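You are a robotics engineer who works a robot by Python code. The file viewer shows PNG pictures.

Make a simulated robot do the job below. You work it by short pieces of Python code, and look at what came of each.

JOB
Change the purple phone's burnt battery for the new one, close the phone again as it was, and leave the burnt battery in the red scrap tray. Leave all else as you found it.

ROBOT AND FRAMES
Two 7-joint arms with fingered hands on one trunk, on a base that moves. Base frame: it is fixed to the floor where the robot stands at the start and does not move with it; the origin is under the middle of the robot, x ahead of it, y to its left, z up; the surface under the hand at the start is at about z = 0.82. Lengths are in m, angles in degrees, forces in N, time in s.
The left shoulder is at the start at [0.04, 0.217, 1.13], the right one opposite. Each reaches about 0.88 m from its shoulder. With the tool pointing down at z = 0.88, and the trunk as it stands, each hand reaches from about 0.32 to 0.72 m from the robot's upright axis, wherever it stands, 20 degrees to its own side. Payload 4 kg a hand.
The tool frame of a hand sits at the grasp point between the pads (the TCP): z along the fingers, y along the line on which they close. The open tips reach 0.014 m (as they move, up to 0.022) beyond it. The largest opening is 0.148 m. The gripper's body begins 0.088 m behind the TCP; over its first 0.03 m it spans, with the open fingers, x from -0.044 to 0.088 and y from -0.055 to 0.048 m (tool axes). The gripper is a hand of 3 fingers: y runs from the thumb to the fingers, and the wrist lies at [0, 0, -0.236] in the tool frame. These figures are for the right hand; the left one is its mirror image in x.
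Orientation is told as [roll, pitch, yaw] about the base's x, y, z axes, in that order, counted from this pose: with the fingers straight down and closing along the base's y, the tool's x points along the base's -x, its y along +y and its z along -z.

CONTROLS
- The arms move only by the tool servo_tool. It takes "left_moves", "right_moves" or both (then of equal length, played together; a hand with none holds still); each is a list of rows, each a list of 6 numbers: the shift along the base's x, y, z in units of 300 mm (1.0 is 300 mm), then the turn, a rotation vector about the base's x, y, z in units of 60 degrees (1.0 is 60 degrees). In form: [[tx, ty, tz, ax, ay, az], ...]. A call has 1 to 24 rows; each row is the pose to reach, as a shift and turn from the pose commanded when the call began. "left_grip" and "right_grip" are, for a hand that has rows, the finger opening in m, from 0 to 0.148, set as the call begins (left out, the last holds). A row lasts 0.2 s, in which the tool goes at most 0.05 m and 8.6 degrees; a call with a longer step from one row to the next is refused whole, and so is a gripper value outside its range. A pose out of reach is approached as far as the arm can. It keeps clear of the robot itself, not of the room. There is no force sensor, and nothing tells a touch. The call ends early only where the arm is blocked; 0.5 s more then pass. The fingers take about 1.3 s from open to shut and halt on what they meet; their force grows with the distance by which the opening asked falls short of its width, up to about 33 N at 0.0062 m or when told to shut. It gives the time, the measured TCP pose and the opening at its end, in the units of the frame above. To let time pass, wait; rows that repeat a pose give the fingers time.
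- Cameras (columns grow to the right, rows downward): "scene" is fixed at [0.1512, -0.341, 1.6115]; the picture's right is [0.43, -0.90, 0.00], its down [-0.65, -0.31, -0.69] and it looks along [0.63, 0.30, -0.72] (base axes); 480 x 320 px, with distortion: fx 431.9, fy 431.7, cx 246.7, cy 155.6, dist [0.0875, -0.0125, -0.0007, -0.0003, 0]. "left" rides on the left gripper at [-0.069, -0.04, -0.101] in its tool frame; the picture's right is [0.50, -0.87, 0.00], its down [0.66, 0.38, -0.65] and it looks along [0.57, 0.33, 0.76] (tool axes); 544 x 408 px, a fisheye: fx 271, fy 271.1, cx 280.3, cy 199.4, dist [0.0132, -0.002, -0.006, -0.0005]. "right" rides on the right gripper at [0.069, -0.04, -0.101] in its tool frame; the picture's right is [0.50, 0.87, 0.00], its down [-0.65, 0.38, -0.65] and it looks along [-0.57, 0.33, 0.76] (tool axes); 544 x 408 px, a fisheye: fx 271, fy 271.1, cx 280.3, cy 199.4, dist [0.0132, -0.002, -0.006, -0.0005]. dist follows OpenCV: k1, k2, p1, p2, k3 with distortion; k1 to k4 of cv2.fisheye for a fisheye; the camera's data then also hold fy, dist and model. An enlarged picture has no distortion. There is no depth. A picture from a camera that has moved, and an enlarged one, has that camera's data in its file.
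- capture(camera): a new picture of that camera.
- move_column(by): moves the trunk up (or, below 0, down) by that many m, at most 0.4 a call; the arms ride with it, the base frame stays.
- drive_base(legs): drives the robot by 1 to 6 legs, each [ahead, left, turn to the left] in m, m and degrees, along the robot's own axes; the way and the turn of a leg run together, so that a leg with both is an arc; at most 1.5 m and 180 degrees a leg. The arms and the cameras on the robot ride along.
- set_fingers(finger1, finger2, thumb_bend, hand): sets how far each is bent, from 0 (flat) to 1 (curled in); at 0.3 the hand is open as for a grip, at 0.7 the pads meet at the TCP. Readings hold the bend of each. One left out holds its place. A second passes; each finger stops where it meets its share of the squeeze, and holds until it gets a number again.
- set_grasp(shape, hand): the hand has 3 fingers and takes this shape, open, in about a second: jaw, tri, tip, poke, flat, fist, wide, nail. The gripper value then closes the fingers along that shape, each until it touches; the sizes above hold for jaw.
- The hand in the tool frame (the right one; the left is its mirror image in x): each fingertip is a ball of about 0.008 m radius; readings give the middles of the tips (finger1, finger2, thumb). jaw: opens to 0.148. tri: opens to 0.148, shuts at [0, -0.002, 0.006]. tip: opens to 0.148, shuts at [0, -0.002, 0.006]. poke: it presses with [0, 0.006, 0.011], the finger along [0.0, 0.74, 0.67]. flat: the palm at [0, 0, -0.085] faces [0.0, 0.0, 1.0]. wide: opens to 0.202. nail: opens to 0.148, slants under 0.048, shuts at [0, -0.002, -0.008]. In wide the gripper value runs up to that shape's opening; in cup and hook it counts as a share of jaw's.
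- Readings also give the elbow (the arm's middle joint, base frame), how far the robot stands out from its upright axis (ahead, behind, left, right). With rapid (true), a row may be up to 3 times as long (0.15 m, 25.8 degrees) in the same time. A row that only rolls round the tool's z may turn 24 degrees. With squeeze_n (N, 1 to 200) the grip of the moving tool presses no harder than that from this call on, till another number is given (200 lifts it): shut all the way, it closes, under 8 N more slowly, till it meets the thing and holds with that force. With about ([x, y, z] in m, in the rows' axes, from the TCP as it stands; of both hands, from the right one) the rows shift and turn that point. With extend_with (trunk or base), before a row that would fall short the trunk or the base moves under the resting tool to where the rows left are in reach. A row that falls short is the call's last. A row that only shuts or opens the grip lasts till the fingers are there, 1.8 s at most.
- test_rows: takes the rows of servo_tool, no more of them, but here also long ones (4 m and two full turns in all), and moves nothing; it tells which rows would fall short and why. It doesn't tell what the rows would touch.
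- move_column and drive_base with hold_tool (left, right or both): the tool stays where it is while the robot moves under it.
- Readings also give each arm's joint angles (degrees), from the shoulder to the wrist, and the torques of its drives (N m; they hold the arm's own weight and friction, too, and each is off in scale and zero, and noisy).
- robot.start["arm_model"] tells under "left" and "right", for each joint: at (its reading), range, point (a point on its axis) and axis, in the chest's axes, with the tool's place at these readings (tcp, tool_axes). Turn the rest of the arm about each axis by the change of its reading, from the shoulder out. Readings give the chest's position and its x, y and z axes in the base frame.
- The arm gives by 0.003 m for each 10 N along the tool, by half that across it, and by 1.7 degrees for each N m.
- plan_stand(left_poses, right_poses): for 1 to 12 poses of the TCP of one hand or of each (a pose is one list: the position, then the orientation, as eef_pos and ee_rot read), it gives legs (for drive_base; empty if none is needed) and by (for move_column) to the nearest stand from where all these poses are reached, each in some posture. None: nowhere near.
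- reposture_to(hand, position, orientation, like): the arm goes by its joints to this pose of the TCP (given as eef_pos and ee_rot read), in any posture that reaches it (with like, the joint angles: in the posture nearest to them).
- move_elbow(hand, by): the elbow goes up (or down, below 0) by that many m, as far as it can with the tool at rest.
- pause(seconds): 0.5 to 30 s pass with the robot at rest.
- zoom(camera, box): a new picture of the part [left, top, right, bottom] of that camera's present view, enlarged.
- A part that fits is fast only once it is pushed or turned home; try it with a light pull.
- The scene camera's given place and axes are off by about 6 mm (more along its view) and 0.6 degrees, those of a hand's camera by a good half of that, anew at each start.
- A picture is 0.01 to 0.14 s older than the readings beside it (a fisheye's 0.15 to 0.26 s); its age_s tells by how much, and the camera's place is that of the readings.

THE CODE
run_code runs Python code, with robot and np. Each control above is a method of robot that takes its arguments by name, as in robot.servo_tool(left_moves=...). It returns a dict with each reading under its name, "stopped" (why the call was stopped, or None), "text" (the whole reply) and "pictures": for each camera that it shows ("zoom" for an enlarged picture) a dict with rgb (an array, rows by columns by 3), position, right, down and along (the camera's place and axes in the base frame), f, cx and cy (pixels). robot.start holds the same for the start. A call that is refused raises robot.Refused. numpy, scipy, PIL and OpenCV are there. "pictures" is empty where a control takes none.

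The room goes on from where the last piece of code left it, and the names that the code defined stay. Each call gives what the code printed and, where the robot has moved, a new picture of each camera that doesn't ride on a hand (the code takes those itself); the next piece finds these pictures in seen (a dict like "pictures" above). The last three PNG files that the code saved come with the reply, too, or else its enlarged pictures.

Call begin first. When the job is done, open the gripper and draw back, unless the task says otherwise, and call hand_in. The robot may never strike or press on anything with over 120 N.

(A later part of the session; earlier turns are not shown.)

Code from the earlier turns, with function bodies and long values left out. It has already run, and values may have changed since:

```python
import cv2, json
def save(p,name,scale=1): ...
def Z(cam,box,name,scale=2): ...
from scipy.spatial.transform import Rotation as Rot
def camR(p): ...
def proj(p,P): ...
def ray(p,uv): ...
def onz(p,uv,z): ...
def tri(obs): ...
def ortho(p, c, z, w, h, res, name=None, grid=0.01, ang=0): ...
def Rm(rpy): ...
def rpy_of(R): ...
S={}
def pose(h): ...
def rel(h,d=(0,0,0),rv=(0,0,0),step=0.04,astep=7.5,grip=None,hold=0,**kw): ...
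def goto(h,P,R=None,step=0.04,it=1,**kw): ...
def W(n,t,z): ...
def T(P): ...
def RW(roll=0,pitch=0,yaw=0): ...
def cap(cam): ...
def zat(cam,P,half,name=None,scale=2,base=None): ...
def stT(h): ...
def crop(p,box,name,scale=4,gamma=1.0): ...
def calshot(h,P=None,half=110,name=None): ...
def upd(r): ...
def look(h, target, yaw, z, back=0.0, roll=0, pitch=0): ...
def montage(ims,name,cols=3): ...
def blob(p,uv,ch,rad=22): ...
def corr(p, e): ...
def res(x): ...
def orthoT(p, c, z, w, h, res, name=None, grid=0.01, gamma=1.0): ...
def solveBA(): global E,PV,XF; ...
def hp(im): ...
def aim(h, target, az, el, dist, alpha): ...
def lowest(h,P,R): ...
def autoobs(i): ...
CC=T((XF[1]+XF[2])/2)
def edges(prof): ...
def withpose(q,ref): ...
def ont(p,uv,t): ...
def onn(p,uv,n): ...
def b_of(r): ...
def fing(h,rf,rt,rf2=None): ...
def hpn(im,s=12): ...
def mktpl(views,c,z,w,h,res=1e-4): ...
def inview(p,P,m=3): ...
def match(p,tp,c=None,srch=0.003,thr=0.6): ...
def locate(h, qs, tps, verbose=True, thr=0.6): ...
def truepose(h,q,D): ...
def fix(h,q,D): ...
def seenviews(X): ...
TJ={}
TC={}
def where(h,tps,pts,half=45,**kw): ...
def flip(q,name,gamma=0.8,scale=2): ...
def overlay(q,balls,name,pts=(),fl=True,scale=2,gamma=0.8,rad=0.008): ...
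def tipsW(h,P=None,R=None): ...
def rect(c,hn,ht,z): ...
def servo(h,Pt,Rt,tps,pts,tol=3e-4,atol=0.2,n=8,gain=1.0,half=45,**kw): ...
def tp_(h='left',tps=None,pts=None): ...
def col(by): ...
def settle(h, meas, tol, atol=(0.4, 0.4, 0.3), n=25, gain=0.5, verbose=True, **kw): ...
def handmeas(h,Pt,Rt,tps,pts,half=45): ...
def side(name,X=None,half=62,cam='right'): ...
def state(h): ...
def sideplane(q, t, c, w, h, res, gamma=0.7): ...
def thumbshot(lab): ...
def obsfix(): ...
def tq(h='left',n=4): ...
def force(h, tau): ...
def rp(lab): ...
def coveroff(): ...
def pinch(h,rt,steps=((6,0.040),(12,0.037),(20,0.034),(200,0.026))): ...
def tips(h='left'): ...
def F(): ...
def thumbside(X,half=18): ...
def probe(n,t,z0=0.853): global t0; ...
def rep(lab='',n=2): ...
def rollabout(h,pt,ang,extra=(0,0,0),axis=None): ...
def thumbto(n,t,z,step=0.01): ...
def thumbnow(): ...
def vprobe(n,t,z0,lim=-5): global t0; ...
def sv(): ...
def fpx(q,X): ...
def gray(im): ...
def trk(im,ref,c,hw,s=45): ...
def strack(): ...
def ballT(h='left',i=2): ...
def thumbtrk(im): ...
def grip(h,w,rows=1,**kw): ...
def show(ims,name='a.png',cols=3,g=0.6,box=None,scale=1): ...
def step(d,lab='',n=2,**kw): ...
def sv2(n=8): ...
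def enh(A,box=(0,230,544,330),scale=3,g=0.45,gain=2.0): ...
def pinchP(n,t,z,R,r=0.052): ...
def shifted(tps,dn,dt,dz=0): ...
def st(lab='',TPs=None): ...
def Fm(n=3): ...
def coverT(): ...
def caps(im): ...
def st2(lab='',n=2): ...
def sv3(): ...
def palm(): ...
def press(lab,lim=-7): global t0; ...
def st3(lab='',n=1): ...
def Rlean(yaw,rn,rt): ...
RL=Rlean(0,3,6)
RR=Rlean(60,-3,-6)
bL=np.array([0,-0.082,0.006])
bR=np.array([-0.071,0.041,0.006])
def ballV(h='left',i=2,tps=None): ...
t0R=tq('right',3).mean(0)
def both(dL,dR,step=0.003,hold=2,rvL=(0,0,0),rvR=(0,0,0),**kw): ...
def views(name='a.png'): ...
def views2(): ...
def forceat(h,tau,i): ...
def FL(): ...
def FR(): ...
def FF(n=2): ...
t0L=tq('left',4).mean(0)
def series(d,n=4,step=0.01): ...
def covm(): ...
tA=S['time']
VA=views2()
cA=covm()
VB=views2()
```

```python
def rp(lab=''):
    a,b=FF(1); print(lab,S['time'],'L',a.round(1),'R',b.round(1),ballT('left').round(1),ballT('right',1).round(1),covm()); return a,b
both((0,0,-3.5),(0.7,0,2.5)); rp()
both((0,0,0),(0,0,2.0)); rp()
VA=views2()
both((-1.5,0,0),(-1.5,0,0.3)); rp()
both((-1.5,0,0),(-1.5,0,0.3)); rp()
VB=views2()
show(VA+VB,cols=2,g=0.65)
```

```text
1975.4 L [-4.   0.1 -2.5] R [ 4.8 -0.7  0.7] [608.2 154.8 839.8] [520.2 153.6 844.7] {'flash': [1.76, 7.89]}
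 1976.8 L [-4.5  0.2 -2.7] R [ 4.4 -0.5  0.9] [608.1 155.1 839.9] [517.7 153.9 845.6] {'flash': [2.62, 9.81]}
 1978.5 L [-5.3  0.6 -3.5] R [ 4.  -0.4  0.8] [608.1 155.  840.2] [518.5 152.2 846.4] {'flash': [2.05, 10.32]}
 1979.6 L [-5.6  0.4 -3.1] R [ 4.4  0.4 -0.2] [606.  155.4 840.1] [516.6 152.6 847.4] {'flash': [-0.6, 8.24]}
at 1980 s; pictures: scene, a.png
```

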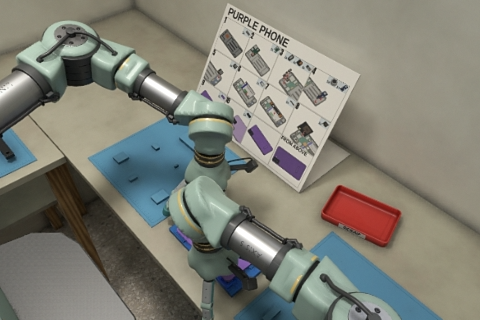

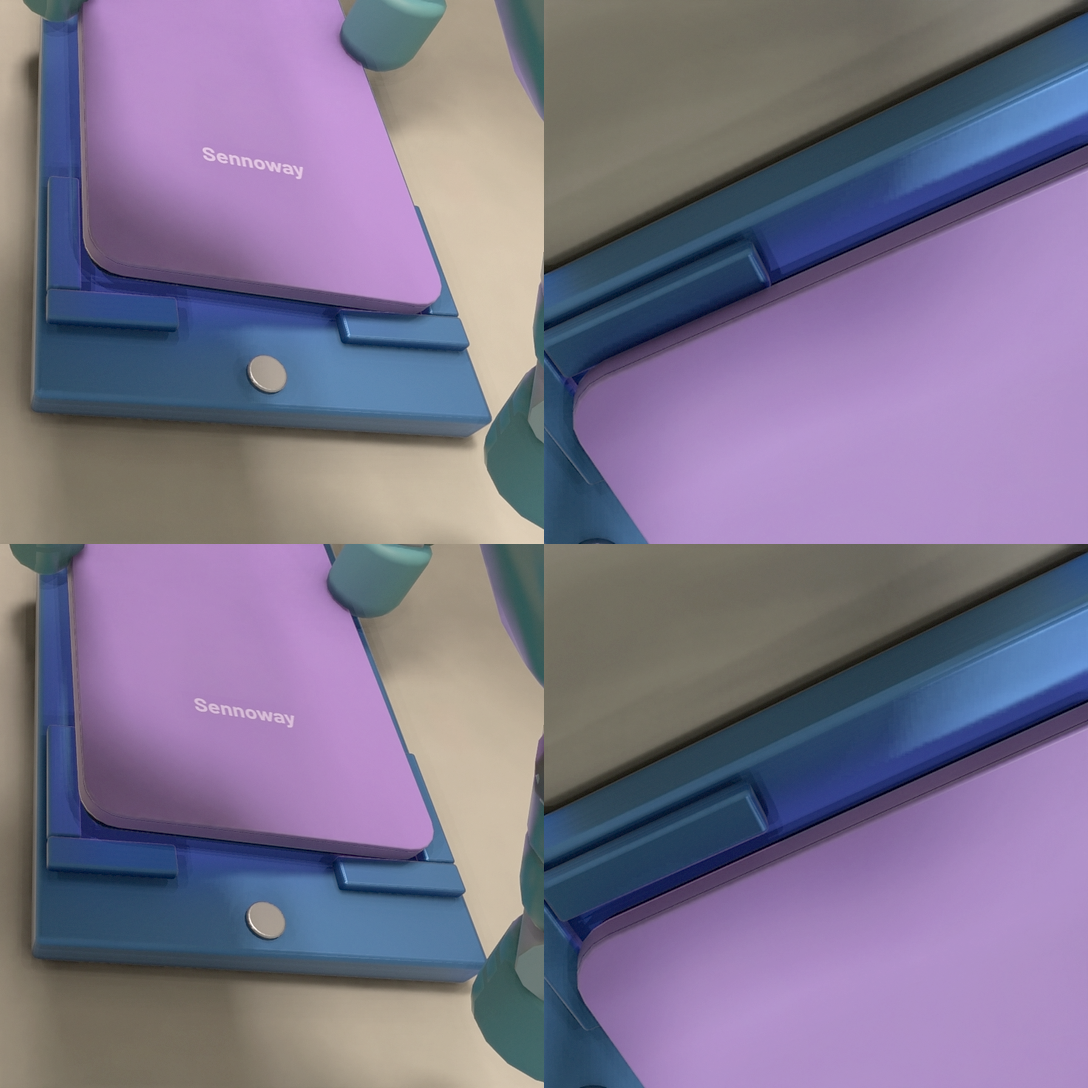

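```python
both((-1.3,0,0.4),(-1.3,0,0)); rp()
both((-1.3,0,0.4),(-1.3,0,0)); rp()
for k in range(5):
    both((0,0,0),(0,0,-1.2)); a,b=rp()
    if b[2]<-1.0: break
both((3,0,0),(-3,0,0)); both((5,0,0),(-4,0,0)); rp()
VB=views2()
show(VB,cols=2,g=0.65)
```

```text
1981.1 L [-4.6 -0.1 -2.4] R [3.6 0.4 0.6] [603.1 156.1 840.8] [514.7 152.4 845.5] {'flash': [-2.53, 7.9]}
 1982.9 L [-4.7 -0.3 -2.6] R [3.3 0.2 0.5] [602.  154.6 840.7] [513.9 153.6 845.9] {'flash': [-2.88, 9.82]}
 1984.8 L [-4.6  0.1 -2. ] R [3.1 0.1 0.6] [601.5 154.6 840.6] [513.9 152.7 845.9] {'flash': [-3.67, 7.69]}
 1986.0 L [-4.5  0.  -2.3] R [3.6 0.2 0.4] [601.6 154.4 840.7] [512.8 154.2 844.2] {'flash': [-4.06, 7.98]}
 1987.6 L [-3.9 -0.3 -3.2] R [3.7 0.1 0.4] [601.4 154.6 840.6] [512.7 154.1 842. ] {'flash': [-5.08, 4.07], 'logo': [-4.21, 1.87]}
 1988.9 L [-4.3  0.  -2.6] R [ 3.9  0.5 -0.7] [601.3 154.6 840.5] [513.3 153.5 842.7] {'flash': [-4.72, 5.13], 'logo': [-4.22, 2.17]}
 1990.1 L [-4.7  0.5 -2.9] R [ 4.7  1.  -1. ] [601.1 154.1 840.6] [513.2 153.3 840.8] {'flash': [-4.93, 4.47], 'logo': [-4.31, 2.05]}
 1992.9 L [-0.   0.1  0.3] R [-0.1  0.1 -0.3] [609.6 153.2 837.8] [509.3 154.6 840.7] {'flash': [-3.97, 3.92], 'logo': [-3.53, 1.93]}
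at 1993 s; pictures: scene, a.png
```

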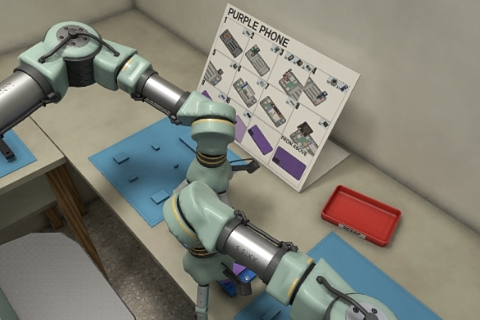

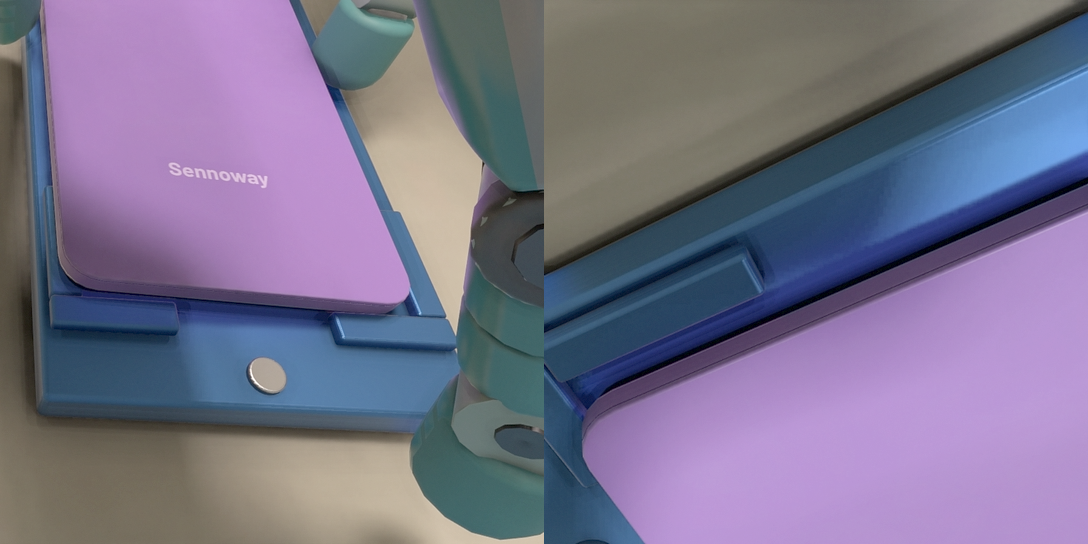

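```python
goto('right',W(0.5115,0.154,0.8380)-RR@bR,RR,step=0.003,hold=2)
goto('left',W(0.6075,0.154,0.8375)-RL@bL,RL,step=0.003,hold=2)
rp('start')
for k in range(16):
    a,b=FF(1); print(k,'L',a.round(1),'R',b.round(1),ballT('left').round(1),ballT('right',1).round(1))
    if a[0]<-8 and b[0]>8: break
    both((-1.0,-0.3*a[1],-0.7 if a[2]>-1.5+0.3*a[0] else 0),(1.0,-0.3*b[1],np.clip(-0.2*b[2],-0.5,0.5)))
rp()
VA=views2()
both((0,0,3),(0,0,0),step=0.02,hold=1); rp()
both((0,0,3),(0,0,0),step=0.02,hold=1); rp()
VB=views2()
show(VA+VB,cols=2,g=0.65)
```

```text
start 1995.0 L [-0.2  0.1  0.3] R [-0.1  0.1 -0.4] [607.7 155.2 838.9] [511.2 153.3 837.2] {'flash': [-3.74, 4.08], 'logo': [-3.47, 2.08]}
0 L [-0.1 -0.  -0.1] R [-0.1  0.2 -0.4] [607.7 155.2 838.9] [511.2 153.3 837.2]
1 L [-0.2  0.5  0.5] R [-0.1  0.3 -0.5] [608.  155.2 838.1] [510.9 153.2 836. ]
2 L [-0.6  0.1  0.8] R [ 0.2  0.2 -0. ] [606.  155.3 837.2] [512.5 155.  838.1]
3 L [-1.8  0.4  0.4] R [ 0.9  0.  -0.3] [604.9 155.  836.7] [512.7 154.9 837.9]
4 L [-2.7  0.2 -0.7] R [ 1.8 -0.  -0.1] [602.4 154.2 836.5] [512.6 154.5 838. ]
5 L [-3.7 -0.4 -2.3] R [ 3.   0.3 -0.5] [602.3 154.2 836. ] [513.8 154.1 836.7]
6 L [-4.2 -0.  -2.2] R [ 3.8 -0.3  1.1] [602.2 154.3 836.2] [512.7 152.7 838.7]
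7 L [-6.  -0.3 -2.5] R [ 5.3 -0.2 -0.1] [601.5 154.3 837.7] [515.5 153.  837. ]
8 L [-7.   0.7 -2.4] R [ 6.7 -0.  -0.3] [603.6 153.9 836.9] [515.  153.8 837.7]
9 L [-7.3 -0.  -3.8] R [ 7.8  0.2 -0.2] [604.1 154.3 836.7] [515.2 153.7 838.4]
10 L [-9.5 -0.1 -3.7] R [9.3 0.1 0.6] [603.4 153.1 837.7] [515.8 154.6 837.9]
 2010.5 L [-9.6 -0.3 -4.5] R [9.3 0.1 0.6] [602.2 154.1 837.4] [515.7 154.7 838. ] {'flash': [-3.94, 4.66], 'logo': [-3.65, 2.06]}
 2011.8 L [-9.6  0.9 -0.2] R [9.5 0.2 0.4] [602.  156.5 836.6] [516.7 154.1 838.5] {'flash': [-3.9, 4.63], 'logo': [-2.86, 1.92]}
 2013.0 L [-9.9  0.4  0.4] R [9.6 0.1 0.2] [602.3 155.6 840.3] [516.8 154.3 838.4] {'flash': [-3.73, 5.56], 'logo': [-2.17, 2.45]}
at 2013 s; pictures: scene, a.png
```

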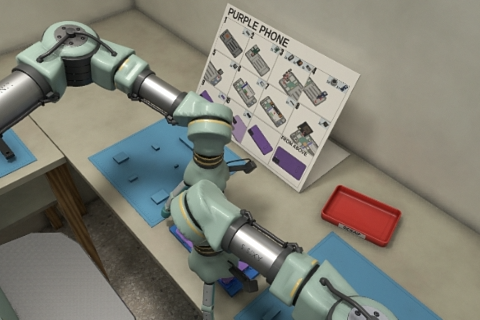

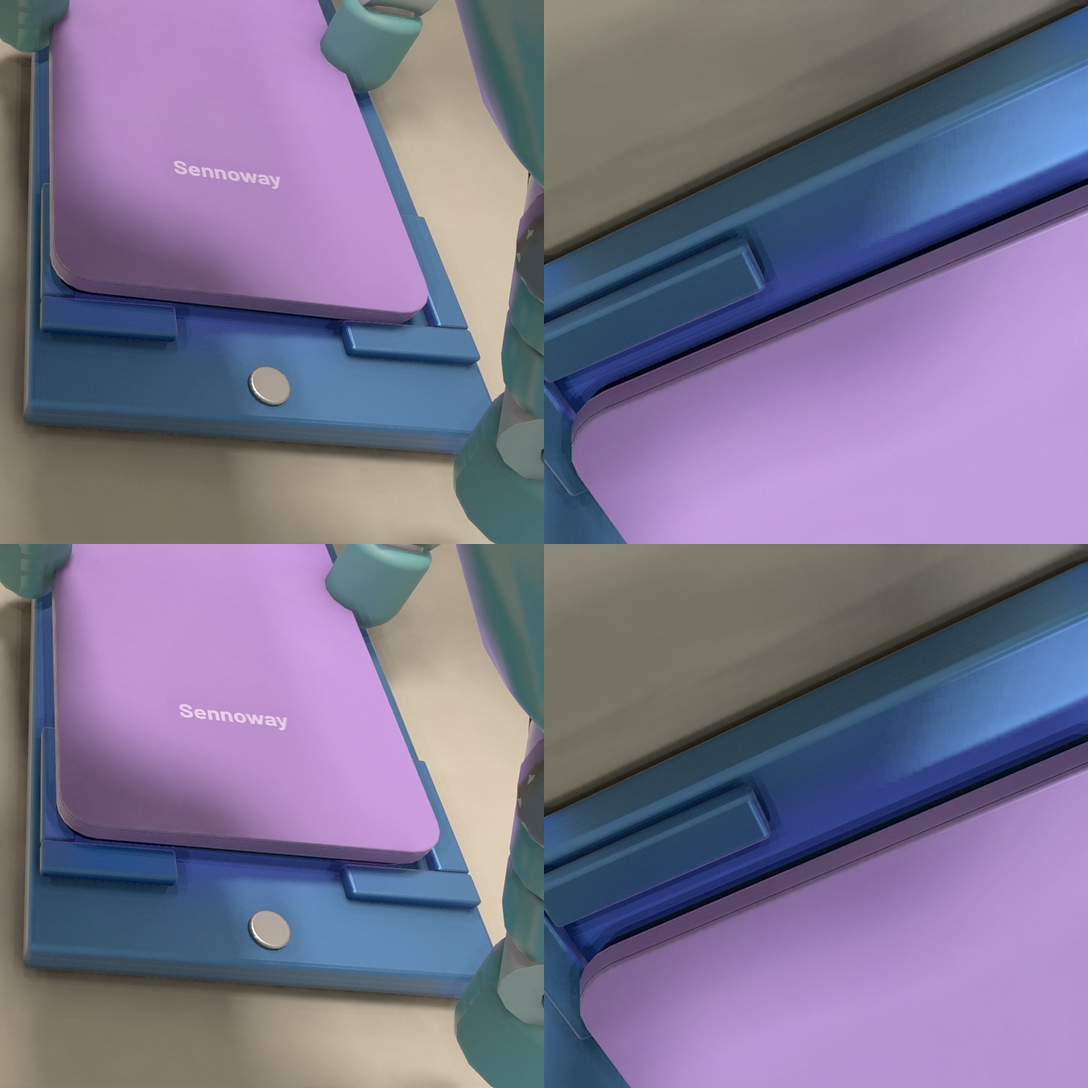

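```python
both((0,-0.5,4),(0,0.5,3),step=0.02,hold=1); rp()
VA=views2()
both((0,0,3),(0,0,3),step=0.02,hold=1); rp()
VB=views2()
show(VA+VB,cols=2,g=0.65)
```

```text
2014.5 L [-10.1  -0.    1.1] R [9.6 0.2 1.5] [604.4 156.6 844.1] [515.8 153.6 840.7] {'flash': [-2.57, 11.26], 'logo': [-0.69, 4.86]}
 2016.0 L [-10.   0.   1.] R [ 9.3 -0.1  1.9] [602.2 156.4 847.7] [515.3 153.5 843.4] {}
at 2016 s; pictures: scene, a.png
```

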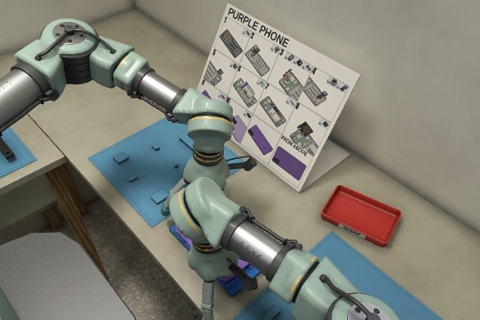

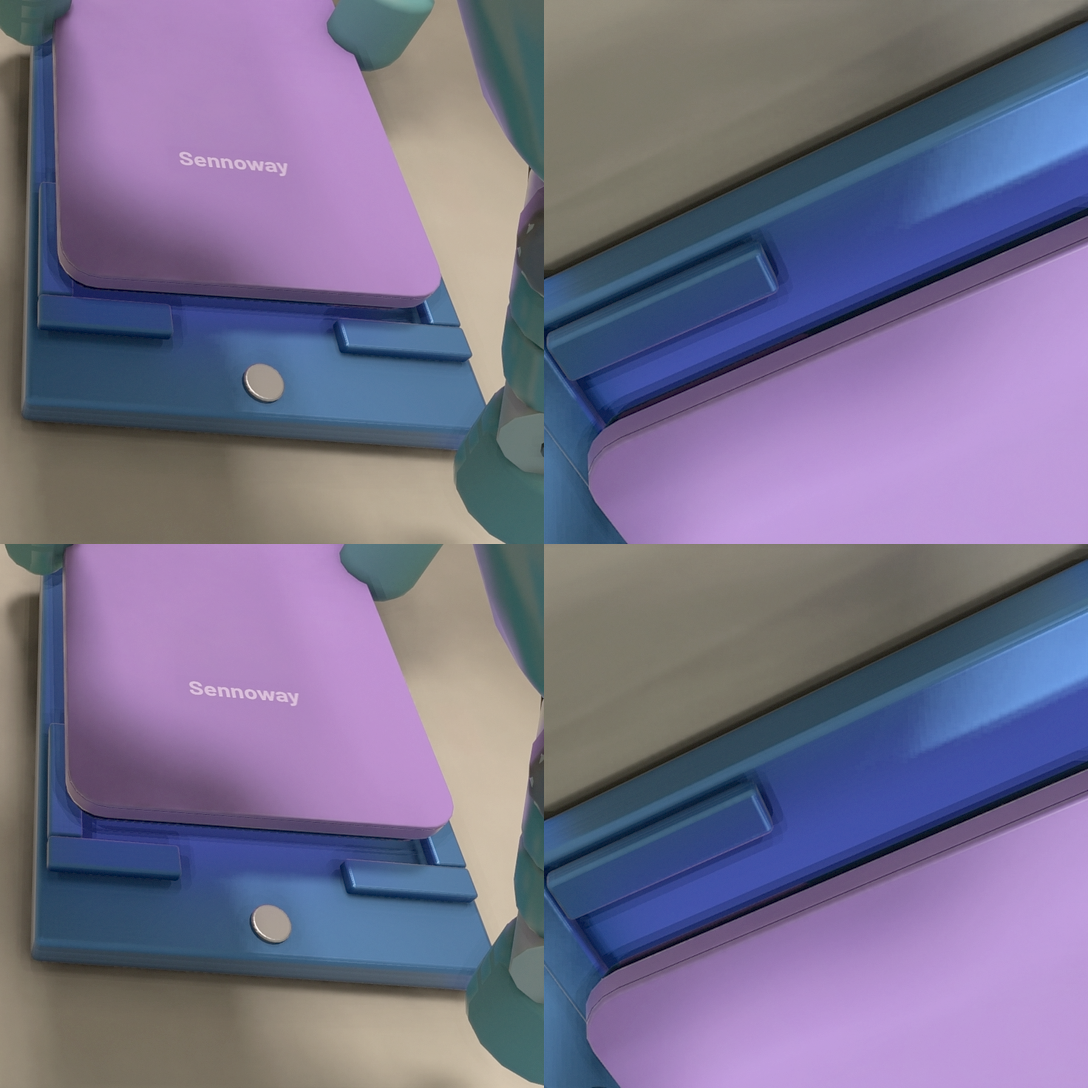

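```python
def covz(dz,h='right',srch=0.010,c0=(0,0)):
    Xs=[XF[0]+np.array([0,0,dz/1000]),XF[2],XF[3]+np.array([0,0,dz/1000]),XF[1]]
    p=cap(h); qs=[zat(h,X,45,base=p) for X in Xs if inview(p,X,8)]
    D=locate(h,qs,TJ,verbose=False,thr=0.5); o={}
    for q in qs:
        for k,tp in TC.items():
            m=match(fix(h,q,D),tp,c=tp['c']+np.array([c0[0],c0[1],dz])/1000,srch=srch,thr=0.5)
            if m: o[k]=((m[0]-tp['c'])*1000)[:2].round(2).tolist()
    if len(o)==2: o['yaw']=round(float(np.degrees((o['logo'][0]-o['flash'][0])/120.8)),2)
    return o
def rp(lab='',dz=0):
    a,b=FF(1); print(lab,S['time'],'L',a.round(1),'R',b.round(1),ballT('left').round(1),ballT('right',1).round(1),covz(dz)); return a,b
print(covz(9.5))
both((1,2.5,-1.5),(1,-2.5,-1),step=0.002); rp(dz=8)
both((0.5,1.5,-1.5),(0.5,-1.5,-1),step=0.002); rp(dz=7)
show(views2(),cols=2,g=0.65); flip(cap('right'),'b.png')
```

```text
{'flash': [-5.15, -1.84], 'logo': [-4.32, -0.4], 'yaw': 0.39}
 2017.4 L [-9.8  0.1  0.8] R [9.5 0.4 1.2] [602.8 158.8 845.2] [517.1 151.9 841.6] {'flash': [-8.76, -0.26], 'logo': [-0.41, 0.13], 'yaw': 3.96}
 2018.8 L [-10.   -0.7   0.1] R [9.5 0.5 1.2] [605.6 159.1 843.2] [515.9 151.  841.7] {}
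at 2019 s; pictures: scene, a.png, b.png
```

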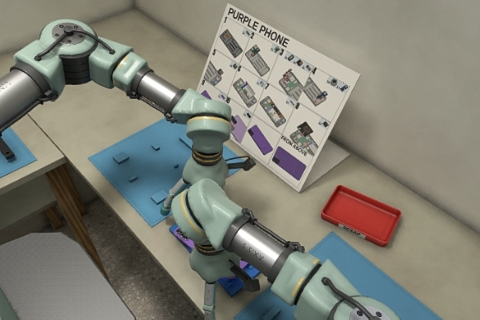

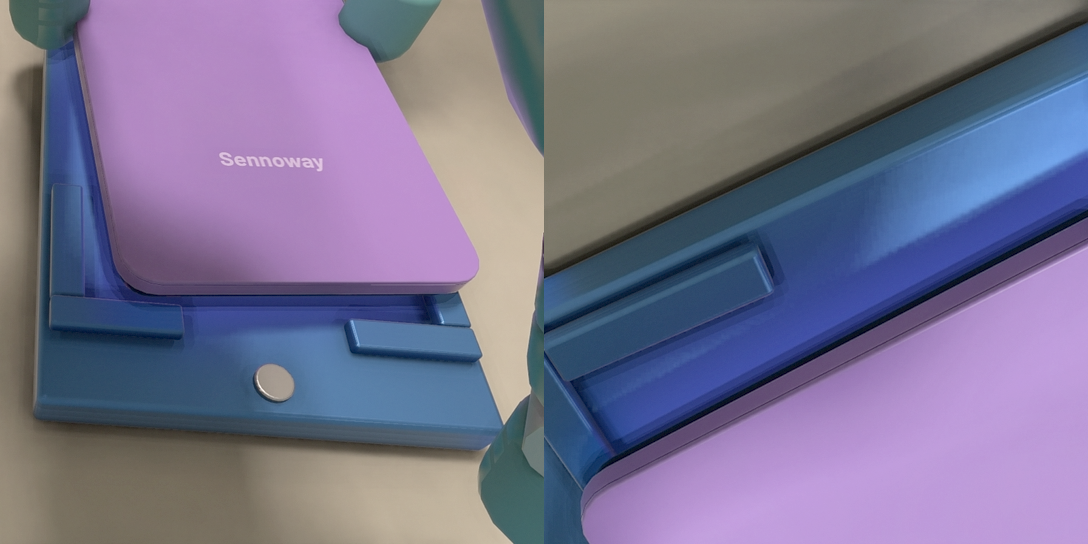

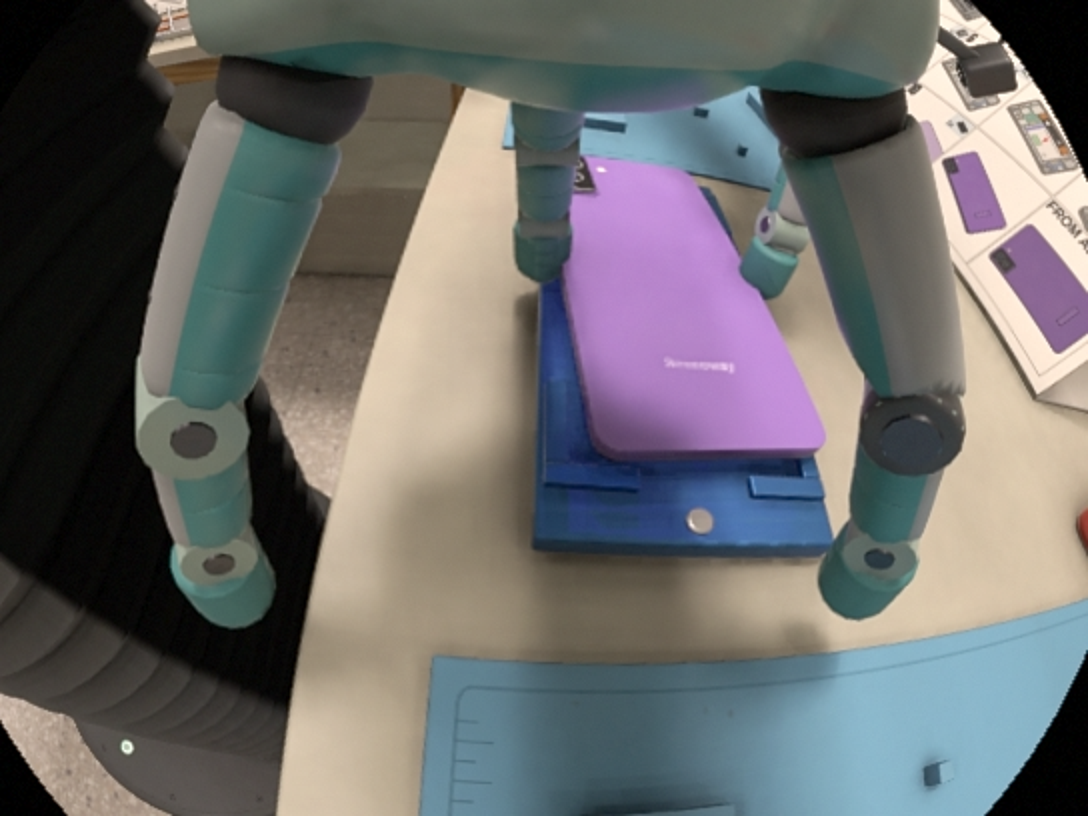

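```python
both((2,0,-1.0),(2,0,-1.0),step=0.002); rp(dz=6)
for k in range(6):
    both((0,0,-1.0),(0,0,-0.8)); a,b=rp(dz=3.7)
    if a[2]+b[2]<-1.0: break
for k in range(3): both((2.2,0,0),(-2.2,0,0))
both((4,0,0),(-4,0,0)); rp(dz=3.7)
def rot_tpl(tps,yaw,cen,dz):
    out={}
    for k,v in tps.items():
        d=(v['c'][:2]-np.array(CC[:2])); a=np.radians(yaw); d2=np.array([d[0]*np.cos(a)-d[1]*np.sin(a),d[0]*np.sin(a)+d[1]*np.cos(a)])
        H,Wd=v['im'].shape[:2]; M=cv2.getRotationMatrix2D((Wd/2,H/2),yaw,1)
        out[k]=dict(v,c=np.array([cen[0]+d2[0],cen[1]+d2[1],v['c'][2]+dz/1000]),im=cv2.warpAffine(v['im'],M,(Wd,H),borderMode=cv2.BORDER_REPLICATE))
    return out
p=cap('right'); orthoT(corr(p,E['right']),(0.5635,0.1535),0.8429,0.22,0.13,0.0002,'a.png')
show(views2(),'b.png',cols=2,g=0.65); print(CC)
```

```text
2020.2 L [-9.3 -0.6  1. ] R [8.9 0.4 1.7] [606.4 161.9 841.6] [519.9 150.3 839.6] {'flash': [-9.07, -2.38]}
 2021.5 L [-9.9 -1.2 -0.3] R [9.3 1.  1. ] [606.9 160.6 841.6] [519.2 150.3 838.5] {'flash': [-8.72, -0.45]}
 2022.9 L [-8.8 -0.6 -1. ] R [8.8 0.3 1.4] [607.3 158.8 839.6] [518.7 150.2 839.5] {'flash': [-8.87, -1.44]}
 2024.1 L [-9.8 -0.5 -2. ] R [8.9 0.6 1.3] [607.3 158.1 840. ] [517.7 150.1 840.4] {'flash': [-8.6, -1.03]}
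 2025.5 L [-9.1 -0.8 -3.2] R [8.7 1.1 0.1] [605.6 159.4 838.7] [517.7 149.2 837. ] {'flash': [-8.48, -3.13]}
 2030.0 L [-0.1  0.3  0.9] R [ 0.   0.1 -0.3] [610.8 157.2 838.2] [512.8 151.2 836.9] {'flash': [-7.22, -1.19]}
[0.5635 0.1535 0.8315]
at 2030 s; pictures: scene, a.png, b.png
```

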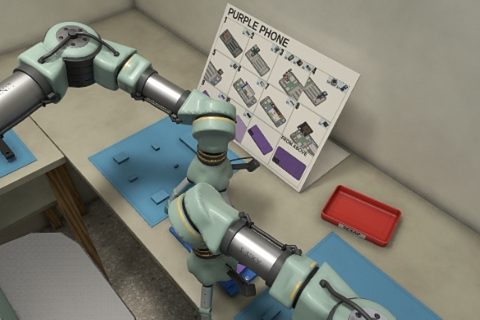

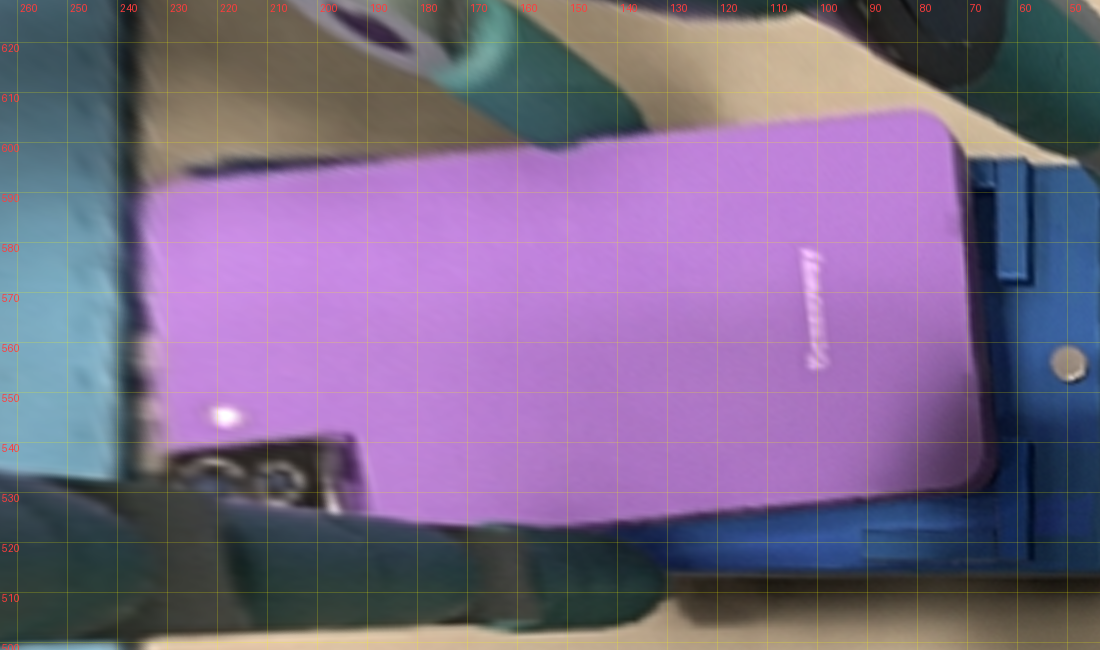

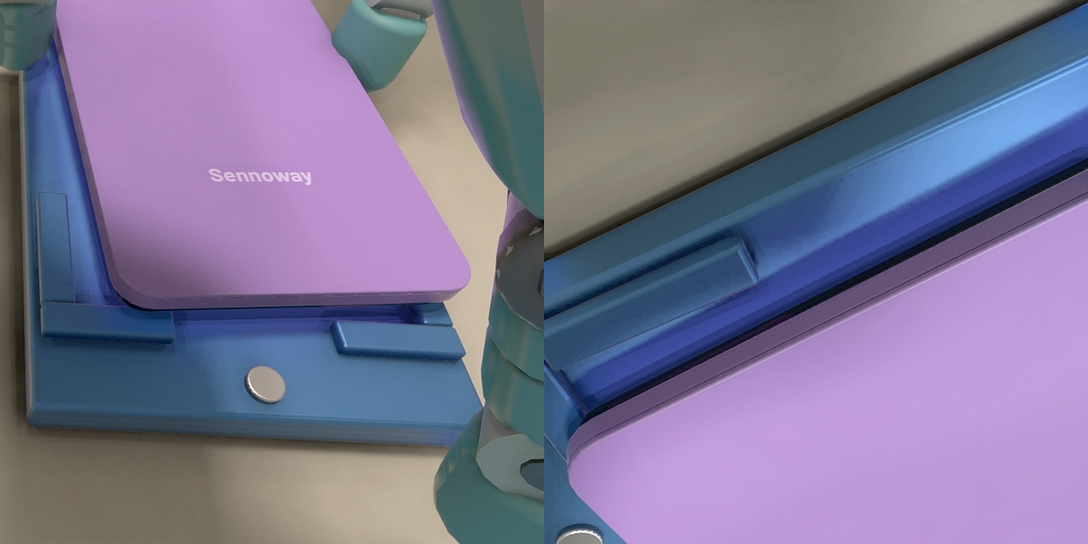

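```python
goto('right',W(0.5130,0.149,0.8378)-RR@bR,RR,step=0.003,hold=2)
goto('left',W(0.6100,0.1575,0.8382)-RL@bL,RL,step=0.003,hold=2)
t0L=tq('left',3).mean(0); t0R=tq('right',3).mean(0)
for k in range(16):
    a,b=FF(2); print(k,'L',a.round(1),'R',b.round(1),ballT('left').round(1),ballT('right',1).round(1))
    if (b[0]-a[0])/2>2.2: break
    s=0.7 if (b[0]-a[0])/2<1.2 else 0.35
    both((-s,0,0),(s,0,0))
VA=views2()
both((0,0,5),(0,0,5),step=0.02,hold=0); print(S['time'],FL().round(1),FR().round(1),ballT('left').round(1),ballT('right',1).round(1),covz(3.7))
VB=views2(); rp(dz=3.7); rp(dz=3.7)
VC=views2()
show(VA+VB+VC,cols=2,g=0.65,box=(0,0,544,420))
```

```text
0 L [ 0.  -0.3 -0.6] R [-0.   0.   0.1] [609.3 157.3 838. ] [514.5 149.1 836.5]
1 L [-0.5  0.2 -0. ] R [ 0.1 -0.1 -0.1] [610.  159.2 838.2] [515.1 147.2 836.5]
2 L [-0.4 -0.1 -0. ] R [-0.   0.1  0. ] [610.  159.2 837.8] [514.7 147.2 836.5]
3 L [-0.6  0.3 -1.2] R [-0.1 -0.2  0.3] [609.9 158.2 837.4] [516.5 148.  836.3]
4 L [-0.7 -0.5  0.2] R [ 0.5  0.2 -0.3] [608.4 158.2 837.4] [516.  147.6 838.5]
5 L [-1.3 -0.6  0.5] R [1.2 0.3 0.8] [606.4 156.9 837.3] [516.4 147.8 839.4]
6 L [-1.9 -0.3  0.8] R [1.8 0.2 0.7] [605.8 158.8 838.2] [516.5 147.8 839.2]
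7 L [-2.4 -0.5 -0.6] R [2.6 0.4 0.7] [606.6 158.2 837.9] [516.9 147.6 838.1]
2049.4 [-3.4  0.3  2.4] [ 2.6 -0.1  2.1] [607.  159.6 839.9] [517.2 147.9 841.9] {'flash': [-9.3, -1.79]}
 2049.9 L [-3.2 -0.5  0.8] R [3.  0.4 1.5] [607.  158.7 841.8] [517.  147.9 842.1] {'flash': [-9.47, -2.03]}
 2050.5 L [-3.4 -0.6  0.5] R [3.1 0.5 1.3] [607.  158.7 841.9] [517.  147.9 842.1] {'flash': [-8.69, -2.02]}
at 2050 s; pictures: scene, a.png
```

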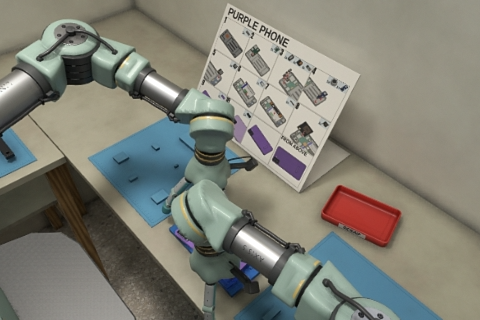

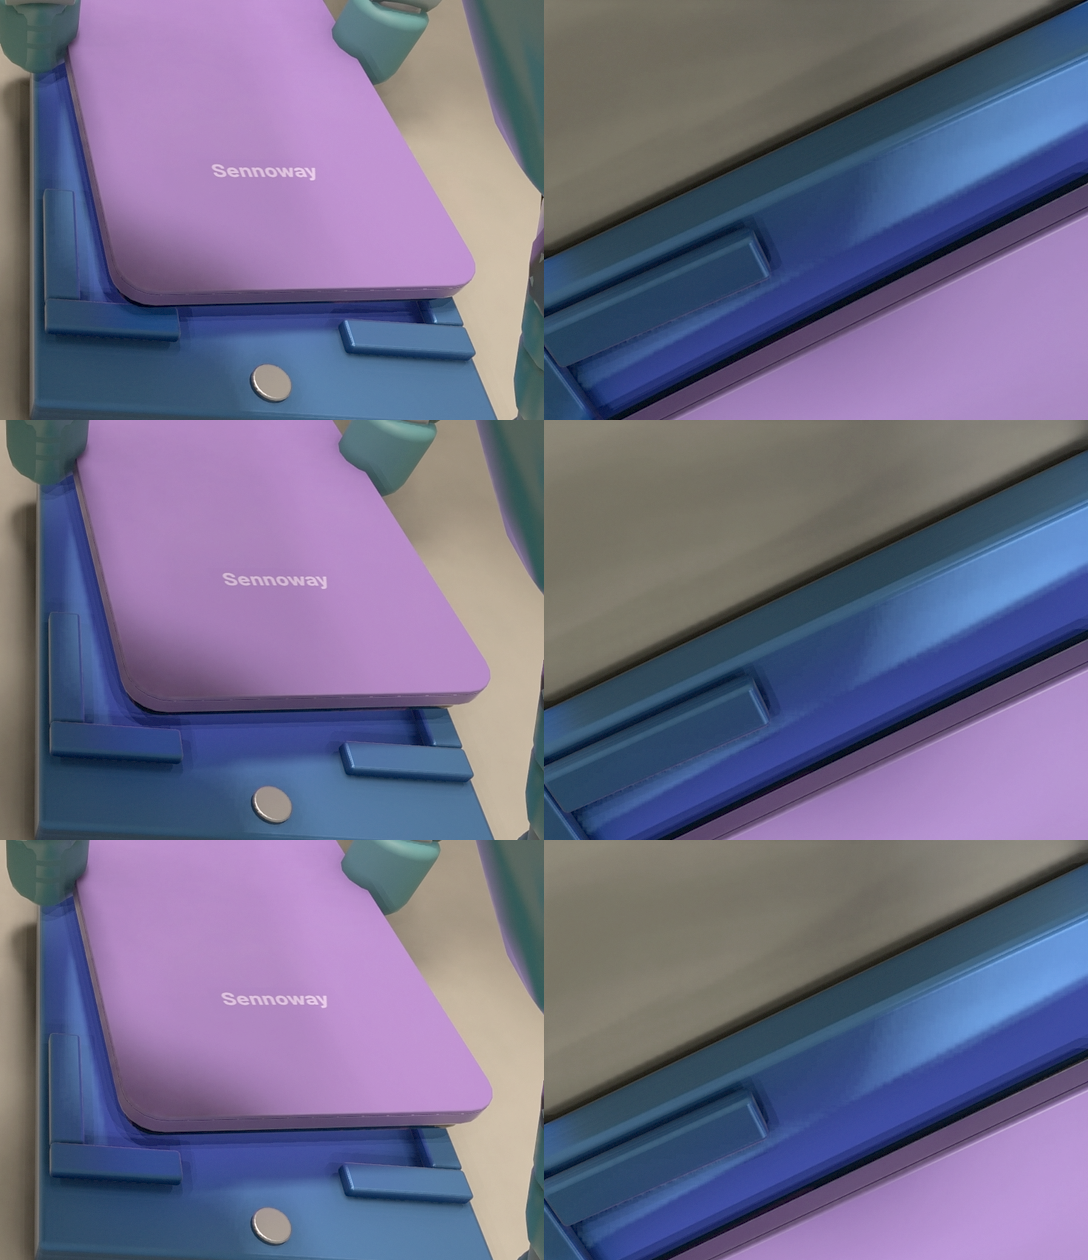

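```python
both((0,0,-2),(0,0,-2)); both((0,0,-1.8),(0,0,-1.8)); rp(dz=3.7)
for k in range(8):
    both((-0.9,0,0),(0.9,0,0)); a,b=FF(1)
    if (b[0]-a[0])/2>7.5: break
rp(dz=3.7)
both((0,0,2.5),(0,0,2.5)); rp(dz=5.5)
both((0.5,-2,0),(0.5,2,0),step=0.002); rp(dz=5.5)
both((0.5,-2,0),(0.5,2,0),step=0.002); rp(dz=5.5)
show(views2(),cols=2,g=0.65)
```

```text
2052.7 L [-2.5 -0.6  0.7] R [2.4 0.2 1.1] [608.2 159.3 839. ] [516.5 147.2 839. ] {'flash': [-8.7, 0.36]}
 2060.4 L [-8.1 -1.1  0.4] R [7.9 0.6 1.5] [605.4 158.8 839.8] [517.6 146.8 839.3] {'flash': [-9.94, -2.38]}
 2062.1 L [-8.2 -0.8  0.9] R [8.3 0.8 1.7] [604.4 160.  840.6] [517.4 148.5 839.8] {'flash': [-9.88, -0.44]}
 2064.8 L [-8.2 -1.   0.3] R [8.  0.7 1.7] [607.1 160.4 840.9] [517.8 149.3 841.1] {'flash': [-6.95, -1.96]}
 2066.7 L [-8.1 -0.4  0.2] R [8.1 0.2 1.6] [607.1 156.2 840.7] [519.2 152.8 842.8] {'flash': [-2.9, -3.44], 'logo': [1.34, 2.93], 'yaw': 2.01}
at 2067 s; pictures: scene, a.png
```

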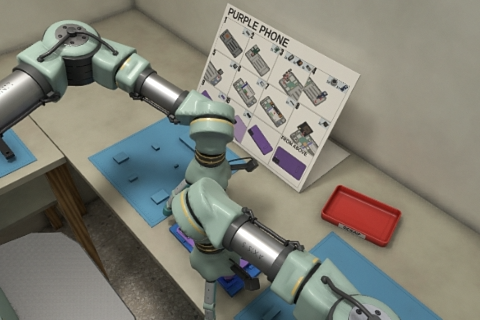

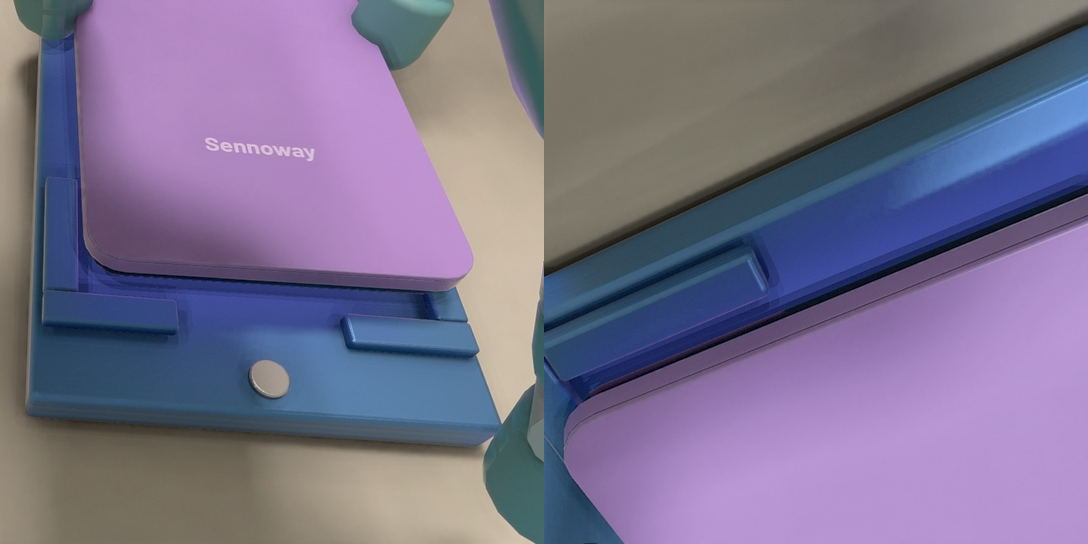

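```python
def phone(h='right',dt=0.0,dz0=4.0):
    p=cap(h); Xs=[XF[0]+np.array([0,0,dz0/1000]),XF[2],XF[3]+np.array([0,0,dz0/1000])]
    qs=[zat(h,X,45,base=p) for X in Xs if inview(p,X,8)]
    D=locate(h,qs,TJ,verbose=False,thr=0.5); o={}
    for q in qs:
        qq=fix(h,q,D); C=T(qq['position'])
        for k,tp in TC.items():
            m=match(qq,tp,c=tp['c']+np.array([0,0,dz0])/1000,srch=0.011,thr=0.5)
            if m:
                d=m[0]-C; s=(tp['c'][1]+dt/1000-C[1])/d[1]; o[k]=((C+s*d-tp['c'])*1000)[[0,2]].round(2).tolist()
    return o
def rp(lab='',dz=4):
    a,b=FF(1); print(lab,S['time'],'L',a.round(1),'R',b.round(1),ballT('left').round(1),ballT('right',1).round(1),'n,dz',phone(dz0=dz)); return a,b
both((1,-1,0.5),(1,1,0.5),step=0.002); rp()
both((0,0,0),(0,0,0)); rp()
show(views2(),cols=2,g=0.65)
```

```text
2068.4 L [-8.2 -0.4  0.9] R [7.9 0.1 1.6] [608.1 153.2 840. ] [518.8 155.  842.3] n,dz {'flash': [1.71, 4.32], 'logo': [-0.96, 7.83]}
 2070.7 L [-8.  -0.3  0.5] R [ 8.  -0.1  1.6] [607.4 154.4 840.6] [518.2 153.4 841.6] n,dz {'flash': [0.22, 4.27], 'logo': [-1.44, 8.3]}
at 2071 s; pictures: scene, a.png
```

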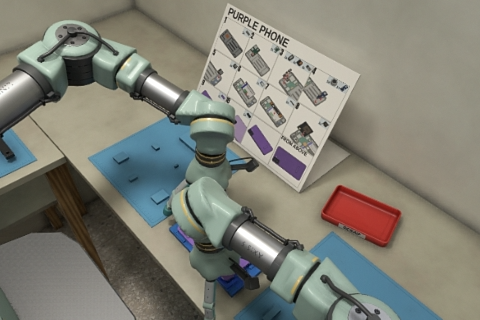

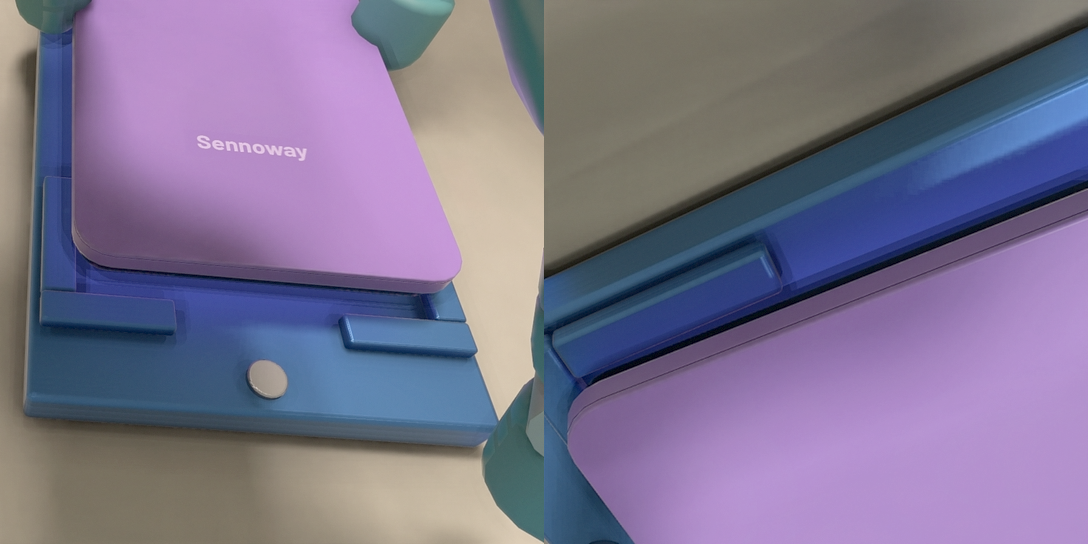

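```python
both((0.4,-1.2,-0.8),(0.4,-2.0,-0.8),step=0.002); rp()
both((0,0,-1.2),(0,0,-1.2),step=0.002); rp()
both((0,0,-1.0),(0,0,-1.0),step=0.002); rp()
show(views2(),cols=2,g=0.65)
```

```text
2072.3 L [-7.2 -0.8  0.2] R [8.  0.5 1.9] [608.5 153.  841.9] [520.  150.7 840.7] n,dz {'flash': [0.11, 1.18], 'logo': [0.59, 8.54]}
 2073.8 L [-7.7  0.1  1.3] R [7.9 0.8 1.3] [609.3 154.5 839.6] [520.8 151.3 838.6] n,dz {'flash': [0.33, 0.76], 'logo': [0.19, 6.06]}
 2075.2 L [-7.4 -0.6  0.9] R [7.7 0.5 1.8] [607.7 153.8 839.8] [519.6 151.6 837.2] n,dz {'flash': [0.74, 0.58], 'logo': [0.84, 3.56]}
at 2075 s; pictures: scene, a.png
```

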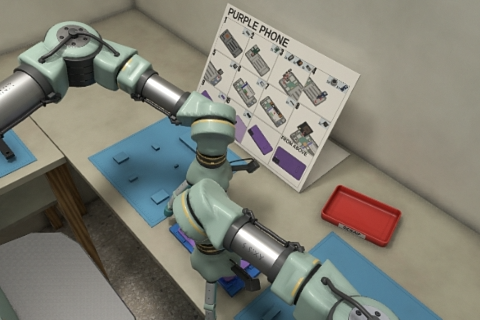

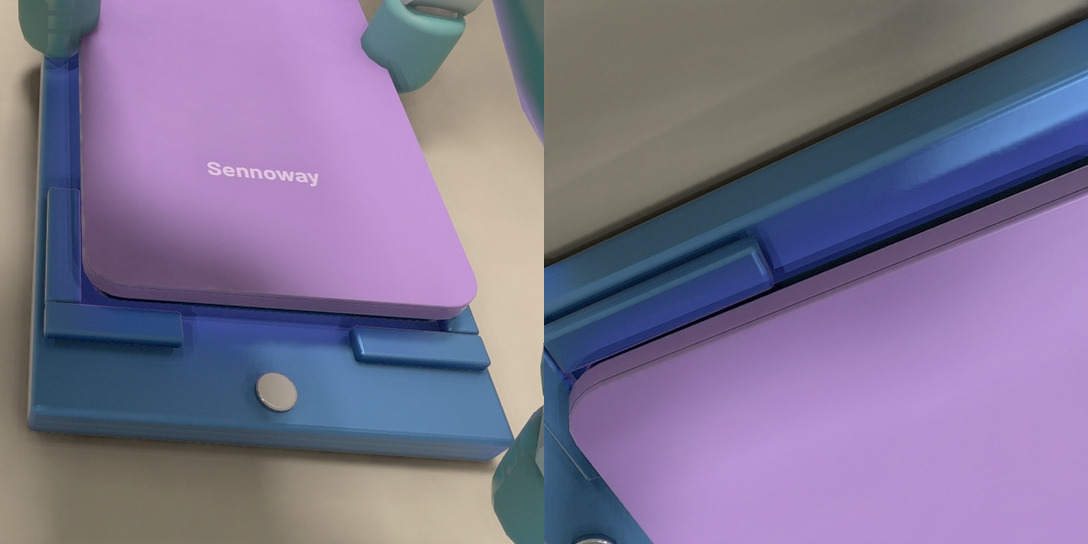

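```python
both((-0.5,0.6,-0.5),(-0.5,0.6,-0.3),step=0.002); rp(dz=2)
for k in range(6):
    both((1.2,0,0),(-1.2,0,0)); a,b=rp(dz=1)
    if b[0]-a[0]<1.0: break
both((3,0,0),(-3,0,0)); rp(dz=0)
show(views2(),cols=2,g=0.65)
```

```text
2076.5 L [-7.5 -0.3  0.8] R [7.9 0.6 1.4] [607.5 153.6 838.6] [519.5 151.7 837.2] n,dz {'flash': [0.78, 0.55], 'logo': [0.28, 4.01]}
 2078.3 L [-6.4 -0.6  1. ] R [6.4 0.4 1.5] [608.1 154.1 838.6] [520.  151.3 838.8] n,dz {'flash': [0.23, 1.73], 'logo': [0.16, 3.41]}
 2079.6 L [-4.7  0.3  0.5] R [5.  0.3 1.4] [609.5 154.6 839.6] [519.5 151.8 838.5] n,dz {'flash': [0.17, 1.32], 'logo': [0.22, 2.32]}
 2081.4 L [-4.1 -0.1  0.9] R [4.2 0.2 1.3] [608.2 153.7 839.2] [519.7 152.9 839.1] n,dz {'flash': [0.49, 0.41], 'logo': [-0.25, 2.36]}
 2082.8 L [-2.6 -0.7  1.2] R [2.8 0.2 1.1] [610.3 153.7 838.2] [519.2 151.3 837. ] n,dz {'flash': [0.38, 0.46], 'logo': [0.21, 2.4]}
 2084.6 L [-1.4 -0.1  1.3] R [1.5 0.1 1.1] [609.2 151.7 838.3] [518.1 152.  839.7] n,dz {'flash': [0.69, 0.21], 'logo': [0.34, 1.82]}
 2086.5 L [-0.8 -0.4 -0.3] R [ 0.4 -0.1  0.1] [609.4 153.  837.7] [517.  152.3 838.5] n,dz {'flash': [-0.27, -0.11], 'logo': [-0.63, 0.3]}
 2088.2 L [-0.1  0.2 -0.1] R [-0.1  0.1  0. ] [612.1 153.8 837.5] [514.5 151.4 838.5] n,dz {'flash': [-1.17, 0.88], 'logo': [-0.92, 0.85]}
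at 2088 s; pictures: scene, a.png
```

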